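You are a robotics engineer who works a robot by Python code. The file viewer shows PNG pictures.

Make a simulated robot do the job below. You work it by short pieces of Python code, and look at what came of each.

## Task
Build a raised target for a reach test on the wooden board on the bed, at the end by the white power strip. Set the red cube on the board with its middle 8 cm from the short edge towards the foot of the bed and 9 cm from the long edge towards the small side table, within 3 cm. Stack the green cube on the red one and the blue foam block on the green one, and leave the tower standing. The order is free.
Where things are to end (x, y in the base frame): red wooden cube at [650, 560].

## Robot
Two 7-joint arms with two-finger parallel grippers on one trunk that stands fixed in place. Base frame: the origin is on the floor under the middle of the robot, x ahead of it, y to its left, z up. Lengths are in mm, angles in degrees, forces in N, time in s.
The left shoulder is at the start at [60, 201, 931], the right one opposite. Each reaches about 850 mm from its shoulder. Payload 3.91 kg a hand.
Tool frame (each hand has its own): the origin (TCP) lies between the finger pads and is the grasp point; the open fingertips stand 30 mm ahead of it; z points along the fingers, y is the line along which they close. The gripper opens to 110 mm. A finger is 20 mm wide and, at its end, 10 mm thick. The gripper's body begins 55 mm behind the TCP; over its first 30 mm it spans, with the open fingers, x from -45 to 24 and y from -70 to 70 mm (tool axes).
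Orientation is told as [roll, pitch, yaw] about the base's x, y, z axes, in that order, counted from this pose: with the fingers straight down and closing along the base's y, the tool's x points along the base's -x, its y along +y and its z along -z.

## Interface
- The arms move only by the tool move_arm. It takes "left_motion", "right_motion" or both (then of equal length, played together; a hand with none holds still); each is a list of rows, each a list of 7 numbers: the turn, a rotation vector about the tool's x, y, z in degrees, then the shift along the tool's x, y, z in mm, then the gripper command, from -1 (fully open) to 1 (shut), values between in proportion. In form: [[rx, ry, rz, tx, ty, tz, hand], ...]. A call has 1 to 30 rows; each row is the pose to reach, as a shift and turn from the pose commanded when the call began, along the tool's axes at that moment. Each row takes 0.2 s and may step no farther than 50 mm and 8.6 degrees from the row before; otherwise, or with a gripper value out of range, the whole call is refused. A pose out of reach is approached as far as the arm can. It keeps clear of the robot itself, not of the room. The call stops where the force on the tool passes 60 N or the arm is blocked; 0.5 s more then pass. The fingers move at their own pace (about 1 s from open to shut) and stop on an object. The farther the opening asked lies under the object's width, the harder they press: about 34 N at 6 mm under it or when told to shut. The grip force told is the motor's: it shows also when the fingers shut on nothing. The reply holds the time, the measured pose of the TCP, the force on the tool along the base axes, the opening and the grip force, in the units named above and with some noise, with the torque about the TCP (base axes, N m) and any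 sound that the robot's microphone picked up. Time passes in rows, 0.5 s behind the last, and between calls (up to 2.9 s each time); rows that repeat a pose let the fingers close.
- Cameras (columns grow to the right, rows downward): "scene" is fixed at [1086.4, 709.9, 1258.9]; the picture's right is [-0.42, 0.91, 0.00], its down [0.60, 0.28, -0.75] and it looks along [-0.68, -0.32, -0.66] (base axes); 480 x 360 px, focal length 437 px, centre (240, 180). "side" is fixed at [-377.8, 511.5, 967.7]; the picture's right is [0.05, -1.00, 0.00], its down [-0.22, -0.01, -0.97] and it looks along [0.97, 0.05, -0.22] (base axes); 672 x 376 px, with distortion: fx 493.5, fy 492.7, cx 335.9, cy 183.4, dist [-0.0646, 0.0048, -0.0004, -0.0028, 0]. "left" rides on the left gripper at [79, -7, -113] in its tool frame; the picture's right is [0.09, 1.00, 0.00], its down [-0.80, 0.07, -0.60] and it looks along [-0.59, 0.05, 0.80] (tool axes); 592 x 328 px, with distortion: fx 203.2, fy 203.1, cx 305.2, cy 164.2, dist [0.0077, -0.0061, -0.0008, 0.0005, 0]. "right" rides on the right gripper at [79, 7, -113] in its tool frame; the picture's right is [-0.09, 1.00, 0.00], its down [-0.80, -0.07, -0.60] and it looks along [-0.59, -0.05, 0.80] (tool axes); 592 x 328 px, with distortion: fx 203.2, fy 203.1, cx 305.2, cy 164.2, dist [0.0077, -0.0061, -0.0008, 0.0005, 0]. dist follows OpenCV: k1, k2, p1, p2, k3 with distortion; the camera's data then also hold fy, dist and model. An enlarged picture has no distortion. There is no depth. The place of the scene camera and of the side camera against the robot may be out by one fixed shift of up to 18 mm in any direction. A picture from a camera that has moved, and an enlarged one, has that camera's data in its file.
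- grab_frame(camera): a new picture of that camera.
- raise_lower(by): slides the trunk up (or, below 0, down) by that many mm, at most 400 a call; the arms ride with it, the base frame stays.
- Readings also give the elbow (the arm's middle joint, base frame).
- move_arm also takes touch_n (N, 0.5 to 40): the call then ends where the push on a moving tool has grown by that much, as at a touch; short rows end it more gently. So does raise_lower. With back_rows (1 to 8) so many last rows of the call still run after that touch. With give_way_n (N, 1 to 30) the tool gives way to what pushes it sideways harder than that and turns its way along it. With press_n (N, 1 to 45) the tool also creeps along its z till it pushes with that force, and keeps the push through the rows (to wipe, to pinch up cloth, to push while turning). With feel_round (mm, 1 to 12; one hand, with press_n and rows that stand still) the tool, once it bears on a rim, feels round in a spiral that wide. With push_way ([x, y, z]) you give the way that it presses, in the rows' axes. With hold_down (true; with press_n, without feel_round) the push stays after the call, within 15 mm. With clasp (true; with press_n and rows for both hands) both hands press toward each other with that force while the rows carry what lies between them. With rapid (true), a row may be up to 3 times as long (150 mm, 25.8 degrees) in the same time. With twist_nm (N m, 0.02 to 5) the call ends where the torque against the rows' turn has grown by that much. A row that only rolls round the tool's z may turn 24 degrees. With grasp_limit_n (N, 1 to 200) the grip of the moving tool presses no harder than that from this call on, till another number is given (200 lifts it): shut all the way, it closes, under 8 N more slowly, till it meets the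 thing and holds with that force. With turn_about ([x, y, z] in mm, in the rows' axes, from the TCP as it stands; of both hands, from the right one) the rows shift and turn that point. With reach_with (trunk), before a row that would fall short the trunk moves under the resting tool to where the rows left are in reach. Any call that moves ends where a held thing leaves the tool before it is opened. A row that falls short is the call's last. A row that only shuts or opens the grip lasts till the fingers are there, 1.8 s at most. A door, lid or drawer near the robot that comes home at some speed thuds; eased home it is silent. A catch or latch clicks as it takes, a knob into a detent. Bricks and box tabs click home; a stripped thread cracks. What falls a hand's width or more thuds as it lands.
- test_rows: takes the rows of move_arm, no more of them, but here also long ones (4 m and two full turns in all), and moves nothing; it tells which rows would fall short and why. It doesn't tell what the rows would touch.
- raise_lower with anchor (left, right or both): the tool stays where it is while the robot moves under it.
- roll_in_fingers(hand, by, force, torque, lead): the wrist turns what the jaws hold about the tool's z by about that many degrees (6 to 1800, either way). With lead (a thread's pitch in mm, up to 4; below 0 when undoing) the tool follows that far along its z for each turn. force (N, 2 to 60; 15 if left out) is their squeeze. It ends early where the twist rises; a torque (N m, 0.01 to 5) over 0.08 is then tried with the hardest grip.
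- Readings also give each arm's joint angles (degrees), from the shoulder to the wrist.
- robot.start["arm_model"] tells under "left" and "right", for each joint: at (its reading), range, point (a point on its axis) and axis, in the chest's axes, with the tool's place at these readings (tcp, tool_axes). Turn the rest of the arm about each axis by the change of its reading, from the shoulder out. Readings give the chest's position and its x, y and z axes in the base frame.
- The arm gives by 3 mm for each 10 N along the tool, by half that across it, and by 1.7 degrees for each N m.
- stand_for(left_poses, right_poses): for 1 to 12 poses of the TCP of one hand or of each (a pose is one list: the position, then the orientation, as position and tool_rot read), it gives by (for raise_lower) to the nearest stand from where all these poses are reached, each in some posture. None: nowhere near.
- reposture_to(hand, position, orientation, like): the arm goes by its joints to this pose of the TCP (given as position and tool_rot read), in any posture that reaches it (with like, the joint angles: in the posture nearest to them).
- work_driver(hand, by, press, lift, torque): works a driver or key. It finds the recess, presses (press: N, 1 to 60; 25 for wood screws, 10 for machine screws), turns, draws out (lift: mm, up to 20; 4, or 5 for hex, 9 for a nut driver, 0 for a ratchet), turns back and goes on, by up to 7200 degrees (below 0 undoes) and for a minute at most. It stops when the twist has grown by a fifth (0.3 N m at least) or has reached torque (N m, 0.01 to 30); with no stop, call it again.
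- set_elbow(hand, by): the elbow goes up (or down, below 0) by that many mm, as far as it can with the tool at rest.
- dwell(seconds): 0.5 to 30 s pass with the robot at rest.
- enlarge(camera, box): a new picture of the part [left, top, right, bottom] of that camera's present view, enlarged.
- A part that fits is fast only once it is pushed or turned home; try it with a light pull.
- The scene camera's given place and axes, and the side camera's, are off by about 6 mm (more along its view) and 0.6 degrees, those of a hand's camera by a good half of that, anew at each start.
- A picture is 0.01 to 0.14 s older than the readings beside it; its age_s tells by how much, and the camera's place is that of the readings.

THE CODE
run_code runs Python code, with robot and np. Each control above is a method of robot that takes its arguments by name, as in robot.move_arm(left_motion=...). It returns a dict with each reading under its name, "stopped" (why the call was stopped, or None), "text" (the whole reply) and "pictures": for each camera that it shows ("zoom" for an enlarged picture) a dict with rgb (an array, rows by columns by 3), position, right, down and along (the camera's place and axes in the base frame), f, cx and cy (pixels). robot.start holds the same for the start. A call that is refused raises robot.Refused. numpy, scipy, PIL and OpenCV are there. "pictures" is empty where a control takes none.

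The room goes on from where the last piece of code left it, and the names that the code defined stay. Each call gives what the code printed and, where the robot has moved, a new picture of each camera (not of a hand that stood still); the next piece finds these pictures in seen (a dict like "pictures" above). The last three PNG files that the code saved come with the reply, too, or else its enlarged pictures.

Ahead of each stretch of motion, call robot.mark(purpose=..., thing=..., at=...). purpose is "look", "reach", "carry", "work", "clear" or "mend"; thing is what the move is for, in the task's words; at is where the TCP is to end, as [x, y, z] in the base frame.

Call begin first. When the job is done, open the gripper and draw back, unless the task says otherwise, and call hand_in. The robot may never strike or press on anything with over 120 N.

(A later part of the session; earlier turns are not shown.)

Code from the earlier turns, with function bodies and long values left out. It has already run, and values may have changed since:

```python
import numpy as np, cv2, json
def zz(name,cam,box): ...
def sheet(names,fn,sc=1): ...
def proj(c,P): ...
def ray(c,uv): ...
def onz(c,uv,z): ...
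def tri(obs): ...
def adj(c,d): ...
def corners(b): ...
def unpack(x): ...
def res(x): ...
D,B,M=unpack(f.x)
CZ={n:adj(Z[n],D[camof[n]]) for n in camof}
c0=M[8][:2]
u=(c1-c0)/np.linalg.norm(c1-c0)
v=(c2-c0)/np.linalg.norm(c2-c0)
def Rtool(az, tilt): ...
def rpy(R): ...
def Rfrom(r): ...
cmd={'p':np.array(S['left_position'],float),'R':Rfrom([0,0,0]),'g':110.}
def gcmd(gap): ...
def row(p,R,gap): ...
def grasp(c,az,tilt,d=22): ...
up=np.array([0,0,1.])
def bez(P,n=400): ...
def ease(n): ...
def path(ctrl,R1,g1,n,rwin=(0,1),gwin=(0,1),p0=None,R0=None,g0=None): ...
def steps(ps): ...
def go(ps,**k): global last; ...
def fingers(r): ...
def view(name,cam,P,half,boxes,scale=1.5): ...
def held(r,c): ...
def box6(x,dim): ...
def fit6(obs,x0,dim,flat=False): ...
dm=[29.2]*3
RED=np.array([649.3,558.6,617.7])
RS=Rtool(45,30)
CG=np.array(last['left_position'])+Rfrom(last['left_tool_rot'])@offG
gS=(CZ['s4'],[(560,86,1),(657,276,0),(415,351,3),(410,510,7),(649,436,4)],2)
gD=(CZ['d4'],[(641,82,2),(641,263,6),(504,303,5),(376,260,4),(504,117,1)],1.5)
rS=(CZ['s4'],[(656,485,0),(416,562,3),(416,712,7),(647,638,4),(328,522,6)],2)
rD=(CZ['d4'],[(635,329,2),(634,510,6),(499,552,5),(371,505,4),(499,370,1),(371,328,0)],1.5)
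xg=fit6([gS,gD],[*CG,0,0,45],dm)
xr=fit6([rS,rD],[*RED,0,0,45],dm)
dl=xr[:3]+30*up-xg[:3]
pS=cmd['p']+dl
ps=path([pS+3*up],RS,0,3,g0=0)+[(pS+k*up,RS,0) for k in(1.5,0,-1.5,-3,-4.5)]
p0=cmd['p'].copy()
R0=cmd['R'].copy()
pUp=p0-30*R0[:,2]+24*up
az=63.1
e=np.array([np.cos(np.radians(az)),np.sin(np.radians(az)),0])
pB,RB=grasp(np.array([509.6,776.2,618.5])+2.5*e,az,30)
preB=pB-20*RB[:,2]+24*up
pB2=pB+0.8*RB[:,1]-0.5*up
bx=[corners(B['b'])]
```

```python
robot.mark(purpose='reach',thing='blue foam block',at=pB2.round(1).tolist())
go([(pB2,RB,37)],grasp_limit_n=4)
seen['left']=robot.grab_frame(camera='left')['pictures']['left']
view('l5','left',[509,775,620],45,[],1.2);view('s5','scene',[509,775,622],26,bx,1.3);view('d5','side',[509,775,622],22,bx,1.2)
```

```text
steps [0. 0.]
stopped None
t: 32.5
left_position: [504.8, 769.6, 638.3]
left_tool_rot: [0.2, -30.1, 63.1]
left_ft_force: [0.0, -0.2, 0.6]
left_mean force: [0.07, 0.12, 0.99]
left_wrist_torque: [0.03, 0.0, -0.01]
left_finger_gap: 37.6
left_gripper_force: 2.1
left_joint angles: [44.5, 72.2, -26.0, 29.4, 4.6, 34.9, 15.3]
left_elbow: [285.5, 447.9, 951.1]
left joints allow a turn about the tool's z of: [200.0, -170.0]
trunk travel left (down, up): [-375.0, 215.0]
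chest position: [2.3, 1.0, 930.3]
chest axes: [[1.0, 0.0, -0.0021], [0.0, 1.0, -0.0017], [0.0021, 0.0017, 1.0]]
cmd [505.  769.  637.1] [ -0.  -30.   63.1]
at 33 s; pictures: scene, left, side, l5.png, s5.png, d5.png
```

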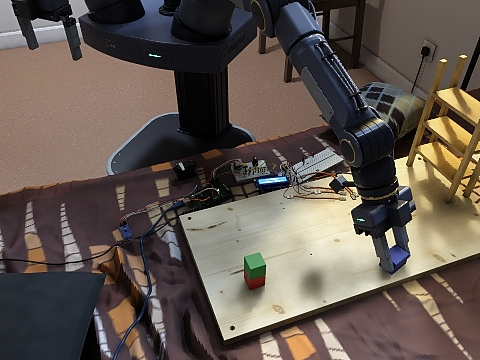

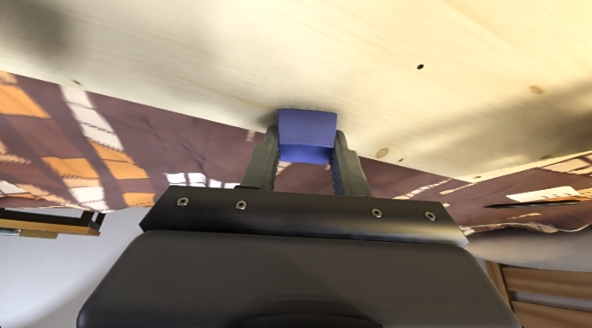

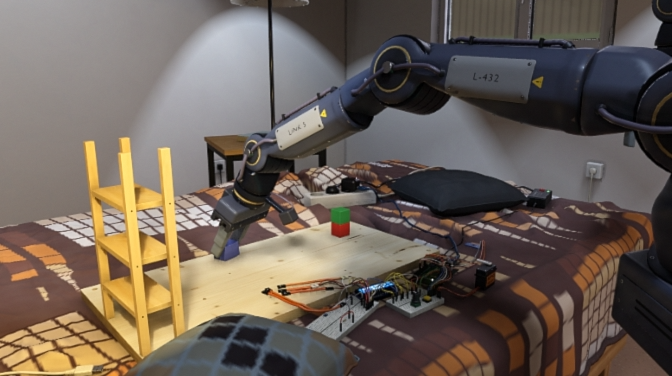

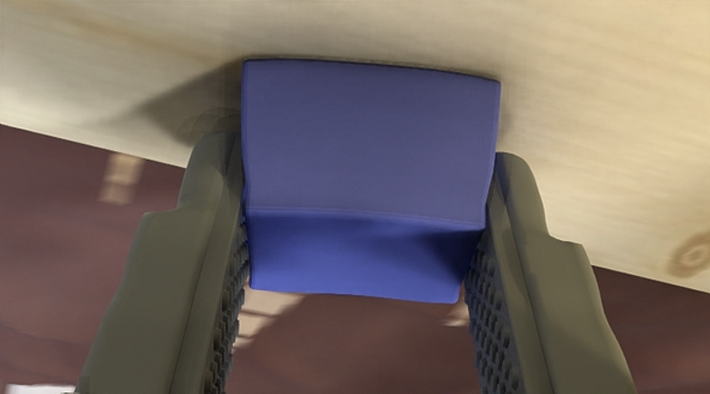

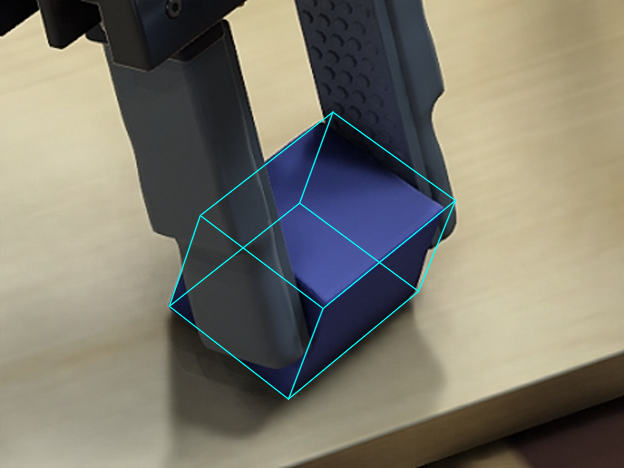

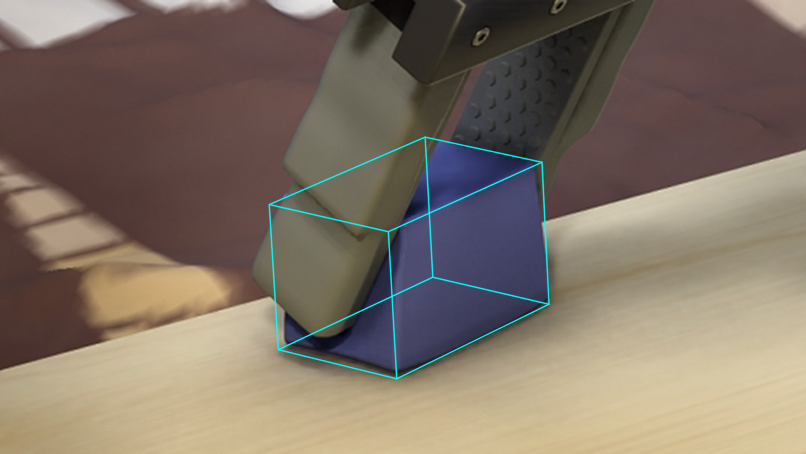

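```python
offB=held(last,[509.0,775.2,618]);print(offB)
TOP=np.array([649.7,558.9,677.6])
pF=TOP-RS@offB
robot.mark(purpose='carry',thing='blue foam block',at=pF.round(1).tolist())
ps=path([cmd['p']+np.array([0,-10,115]),pF+np.array([-10,15,75]),pF+12*up],RS,37,14,rwin=(0.15,0.85),g0=37)
print(np.array([p for p,_,_ in ps]).round())
go(ps)
seen['left']=robot.grab_frame(camera='left')['pictures']['left']
CB=np.array(last['left_position'])+Rfrom(last['left_tool_rot'])@offB;print(CB)
view('l6','left',CB-18*up,52,[]);view('s6','scene',CB-25*up,30,[],2);view('d6','side',CB-30*up,26,[],1.5)
```

```text
[ 4.21606149 -1.28528183 21.01577684]
[[505. 768. 642.]
 [506. 766. 654.]
 [510. 759. 673.]
 [517. 746. 693.]
 [530. 727. 711.]
 [545. 703. 726.]
 [563. 676. 737.]
 [581. 648. 743.]
 [599. 621. 745.]
 [616. 597. 742.]
 [629. 577. 735.]
 [639. 563. 725.]
 [643. 556. 714.]
 [644. 555. 710.]]
steps [33.8  2.8]
stopped None
t: 35.7
left_position: [643.6, 555.5, 709.3]
left_tool_rot: [0.2, -29.7, 45.2]
left_ft_force: [-0.5, 0.4, -0.7]
left_wrist_torque: [0.02, 0.0, -0.02]
left_finger_gap: 37.6
left_gripper_force: 2.0
left_joint angles: [16.5, 62.2, -29.5, 52.3, -2.0, 30.0, 20.6]
left_elbow: [348.2, 334.1, 1049.7]
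left joints allow a turn about the tool's z of: [220.0, -180.0]
trunk travel left (down, up): [-375.0, 215.0]
chest position: [2.7, 0.5, 930.3]
chest axes: [[1.0, 0.0, -0.0024], [0.0, 1.0, -0.0012], [0.0024, 0.0012, 1.0]]
cmd [643.9 555.  709.9] [ -0. -30.  45.]
[649.2179147  559.43735158 688.95236385]
at 36 s; pictures: scene, left, side, l6.png, s6.png, d6.png
```

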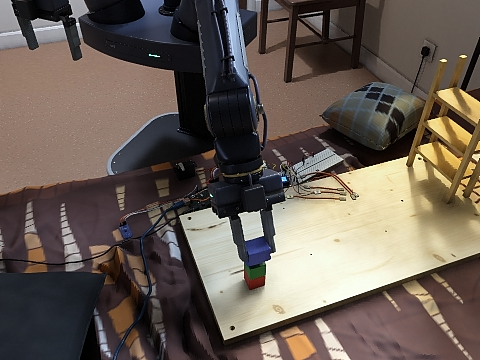

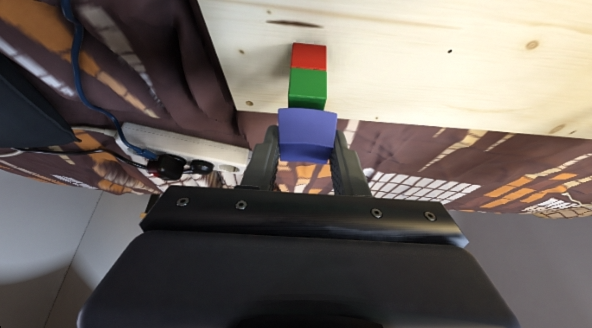

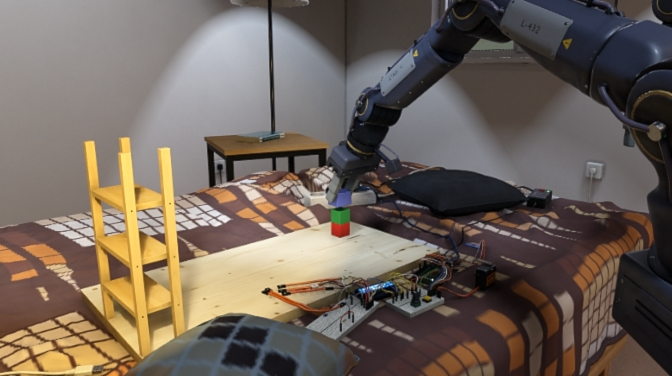

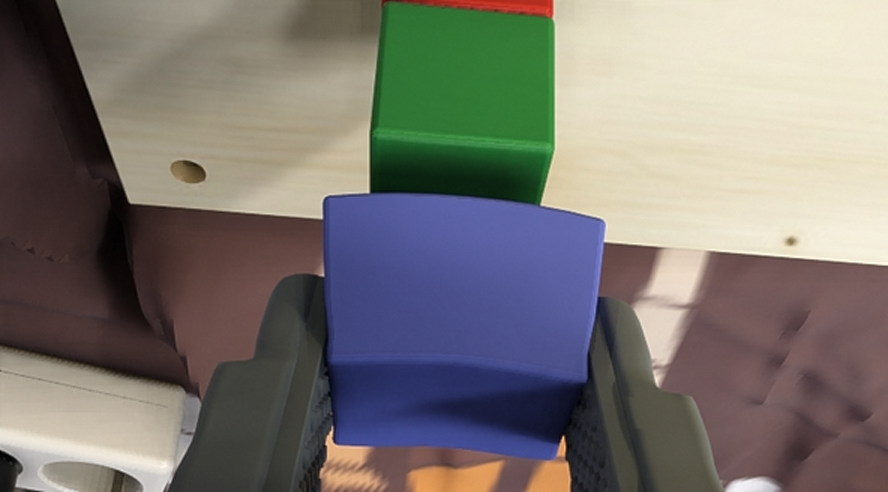

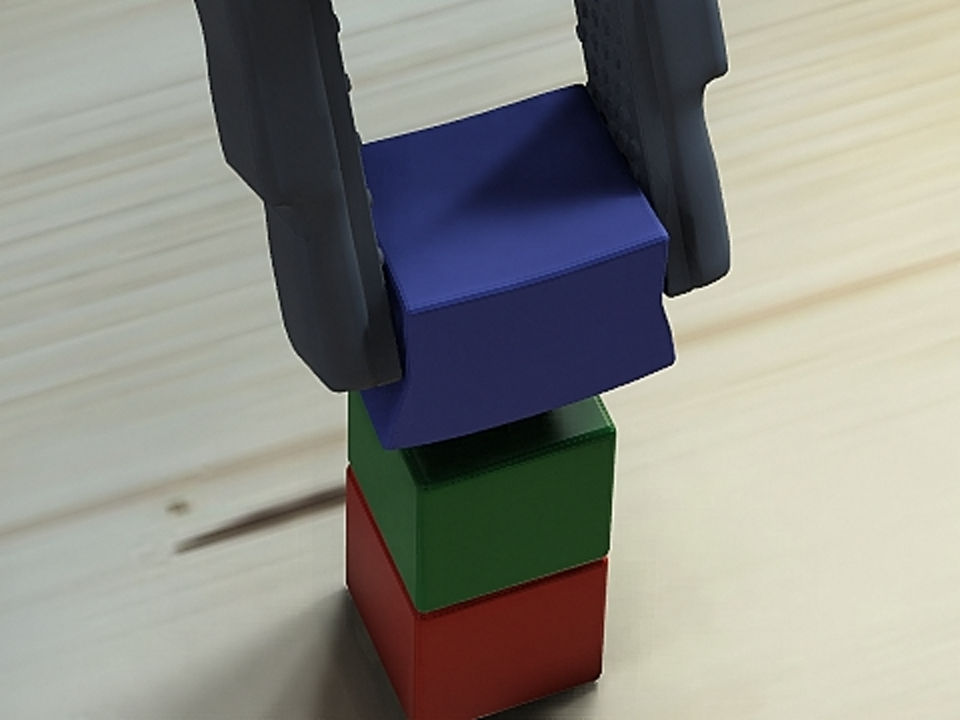

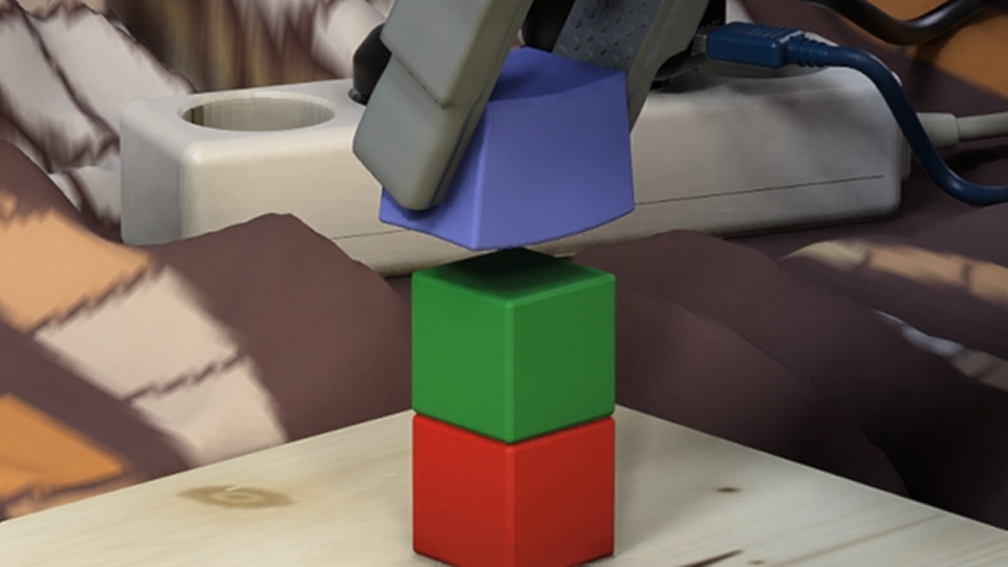

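```python
bS=(CZ['s6'],[(388,449,7),(676,362,4)],2)
bD=(CZ['d6'],[(380,220,4),(474,250,5),(635,209,6)],1.5)
bS2=(CZ['s6'],[(584,84,1),(668,236,0),(409,312,3)],2)
xb=fit6([bS,bD],[*CB,0,0,45],[29.4,43,29])
gS=(CZ['s6'],[(616,428,0),(420,489,3),(421,615,7),(609,555,4),(348,462,6)],2)
gD=(CZ['d6'],[(616,274,2),(615,414,6),(510,444,5),(412,410,4),(510,302,1),(411,271,0)],1.5)
xg=fit6([gS,gD],[649.7,558.9,647.5,0,0,45],dm)
print(box6(xb,[29.4,43,29])[4:].mean(0),box6(xg,dm)[:4].mean(0))
```

```text
[ 6.497e+02  5.603e+02  6.886e+02 -2.000e-01  1.000e-01  4.420e+01] rms mm 0.27 [7, 4, 4, 5, 6]
[ 6.502e+02  5.589e+02  6.473e+02  4.000e-01 -3.000e-01  4.480e+01] rms mm 0.19 [0, 3, 7, 4, 6, 2, 6, 5, 4, 1, 0]
[649.67539305 560.25723485 674.06768097] [650.17774775 558.7973235  661.88927296]
at 36 s; pictures: none, as the robot has not moved
```

```python
pF=cmd['p']+np.array([0.5,-1.4,-11.8])
robot.mark(purpose='carry',thing='blue foam block',at=pF.round(1).tolist())
go(path([pF],RS,37,5,g0=37),touch_n=3)
view('s6','scene',TOP-22*up,30,[],1.5);view('d6','side',TOP-25*up,26,[],1.3)
```

```text
steps [3.5 0. ]
stopped None
t: 37.1
left_position: [643.7, 553.9, 698.7]
left_tool_rot: [0.1, -29.7, 45.2]
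left_ft_force: [0.3, -0.1, 0.9]
left_wrist_torque: [0.01, 0.0, -0.03]
left_finger_gap: 37.7
left_gripper_force: 2.4
left_joint angles: [16.7, 63.4, -29.6, 52.0, -2.0, 29.2, 21.1]
left_elbow: [350.0, 332.9, 1043.9]
left joints allow a turn about the tool's z of: [220.0, -180.0]
trunk travel left (down, up): [-375.0, 215.0]
chest position: [2.6, 0.4, 930.3]
chest axes: [[1.0, 0.0, -0.0024], [0.0, 1.0, -0.0011], [0.0024, 0.0011, 1.0]]
cmd [644.4 553.6 698.1] [ -0. -30.  45.]
at 37 s; pictures: scene, left, side, s6.png, d6.png
```

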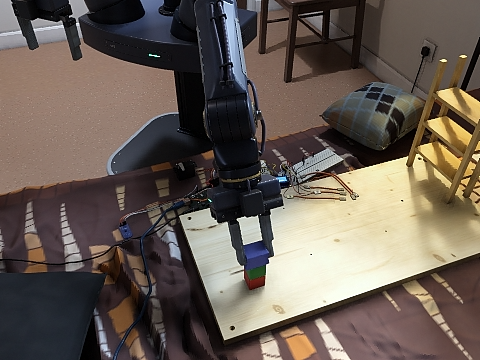

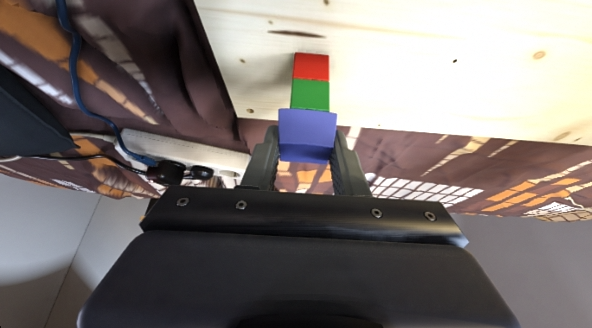

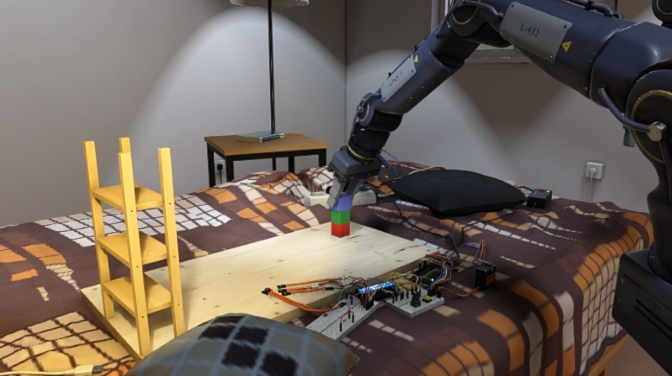

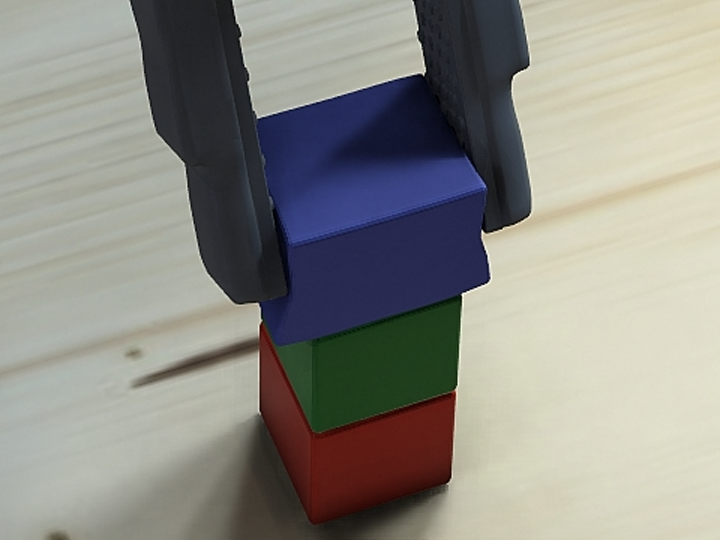

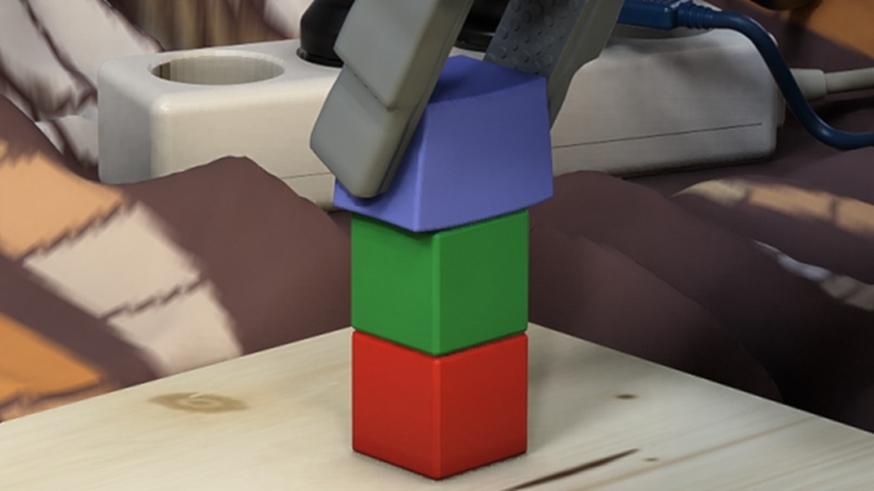

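```python
p0=cmd['p'].copy();R0=cmd['R'].copy()
pEnd=p0-130*R0[:,2]+25*up
robot.mark(purpose='clear',thing='blue foam block',at=pEnd.round(1).tolist())
go([(p0,R0,47),(p0,R0,66)]+path([p0-35*R0[:,2]+25*up,pEnd],R0,110,9,g0=66,gwin=(0,0.7)))
view('s7','scene',TOP-28*up,30,[],2);view('d7','side',TOP-30*up,26,[],1.5)
```

```text
steps [25.3  0. ]
stopped None
t: 40.3
left_position: [598.6, 506.5, 837.3]
left_tool_rot: [0.2, -30.0, 45.1]
left_ft_force: [0.6, 0.2, -0.4]
left_wrist_torque: [-0.02, 0.01, -0.03]
left_finger_gap: 109.6
left_gripper_force: 0.0
left_joint angles: [1.2, 42.3, -36.6, 72.6, -6.6, 32.9, 24.0]
left_elbow: [284.1, 292.0, 1165.5]
left joints allow a turn about the tool's z of: [220.0, -190.0]
trunk travel left (down, up): [-375.0, 215.0]
chest position: [2.4, 0.3, 930.3]
chest axes: [[1.0, 0.0, -0.0022], [0.0, 1.0, -0.0009], [0.0022, 0.0009, 1.0]]
cmd [598.5 507.6 835.7] [ -0. -30.  45.]
at 40 s; pictures: scene, left, side, s7.png, d7.png
```

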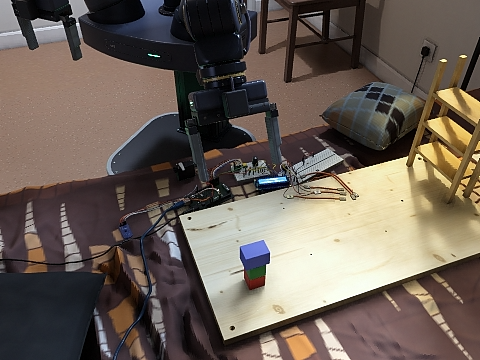

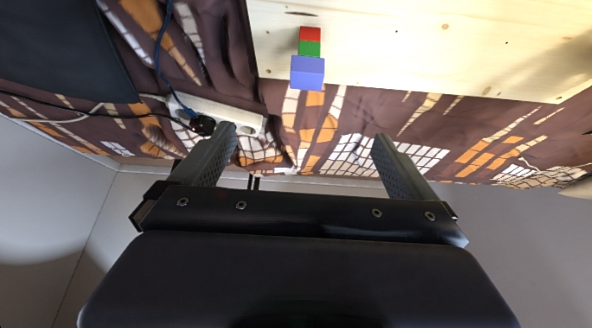

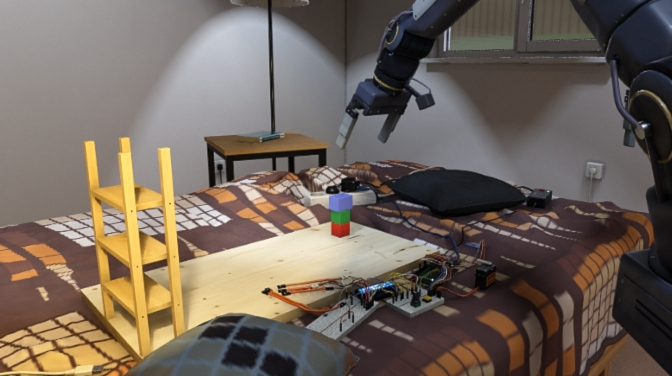

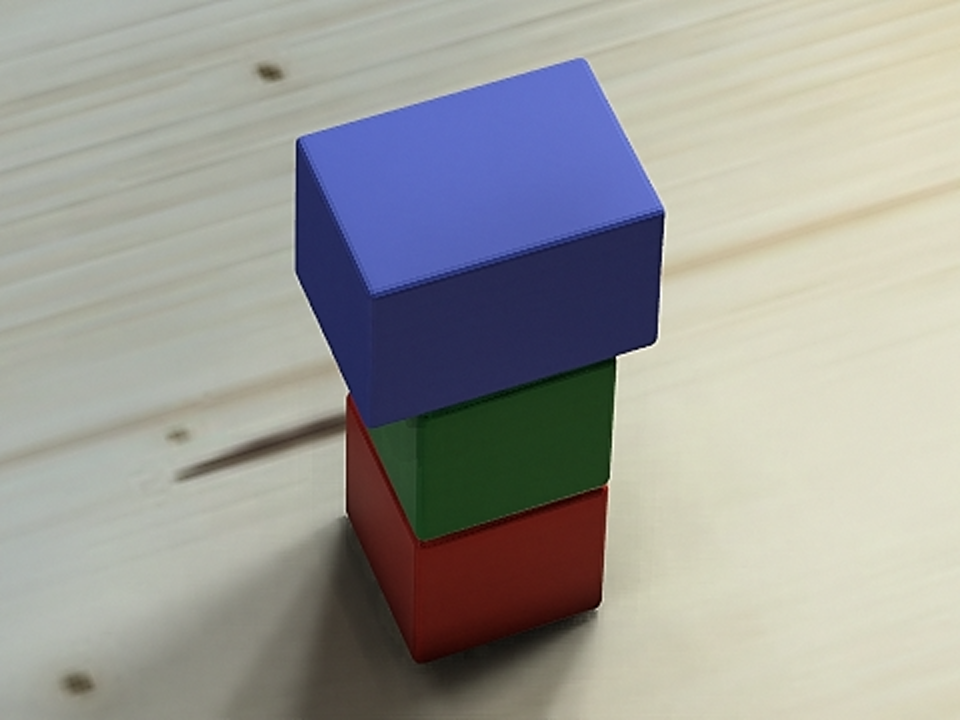

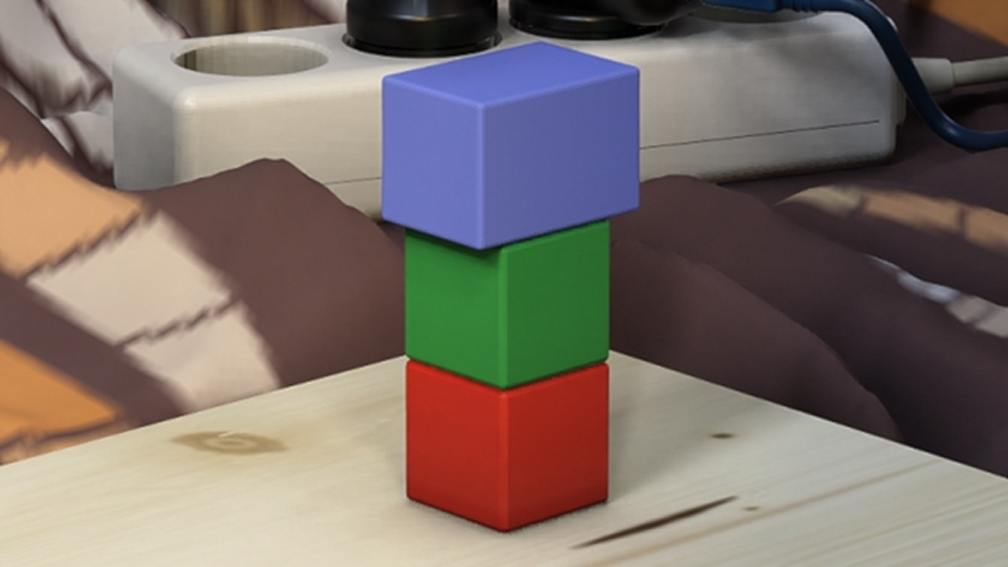

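```python
xr=fit6([(CZ['s7'],[(608,484,0),(417,544,3),(417,665,7),(601,606,4),(346,513,6)],2),(CZ['d7'],[(609,361,2),(608,498,6),(505,532,5),(406,496,4),(505,392,1),(406,360,0)],1.5)],[650,559,617.5,0,0,45],dm)
xb=fit6([(CZ['s7'],[(585,57,1),(665,212,0),(373,297,3),(297,138,2),(370,428,7),(657,343,4)],2),(CZ['d7'],[(639,67,2),(639,207,6),(481,251,5),(382,217,4),(481,107,1),(382,76,0)],1.5)],[650,559,677.5,0,0,45],[29.4,43,29])
d=xr[:2]-c0
print('from short edge',d@v,'from long edge',d@u,'from given point',np.linalg.norm(xr[:2]-[650,560]),'blue off red',np.linalg.norm(xb[:2]-xr[:2]))
```

```text
[ 6.502e+02  5.589e+02  6.179e+02 -0.000e+00 -4.000e-01  4.510e+01] rms mm 0.23 [0, 3, 7, 4, 6, 2, 6, 5, 4, 1, 0]
[ 6.512e+02  5.584e+02  6.773e+02 -3.000e-01 -4.000e-01  4.470e+01] rms mm 0.22 [1, 0, 3, 2, 7, 4, 2, 6, 5, 4, 1, 0]
from short edge 85.2827177607591 from long edge 87.03139811286893 from given point 1.066337959766956 blue off red 1.2111936927122626
at 40 s; pictures: none, as the robot has not moved
```

Request:
hand_in()

```text
Handed in.
```

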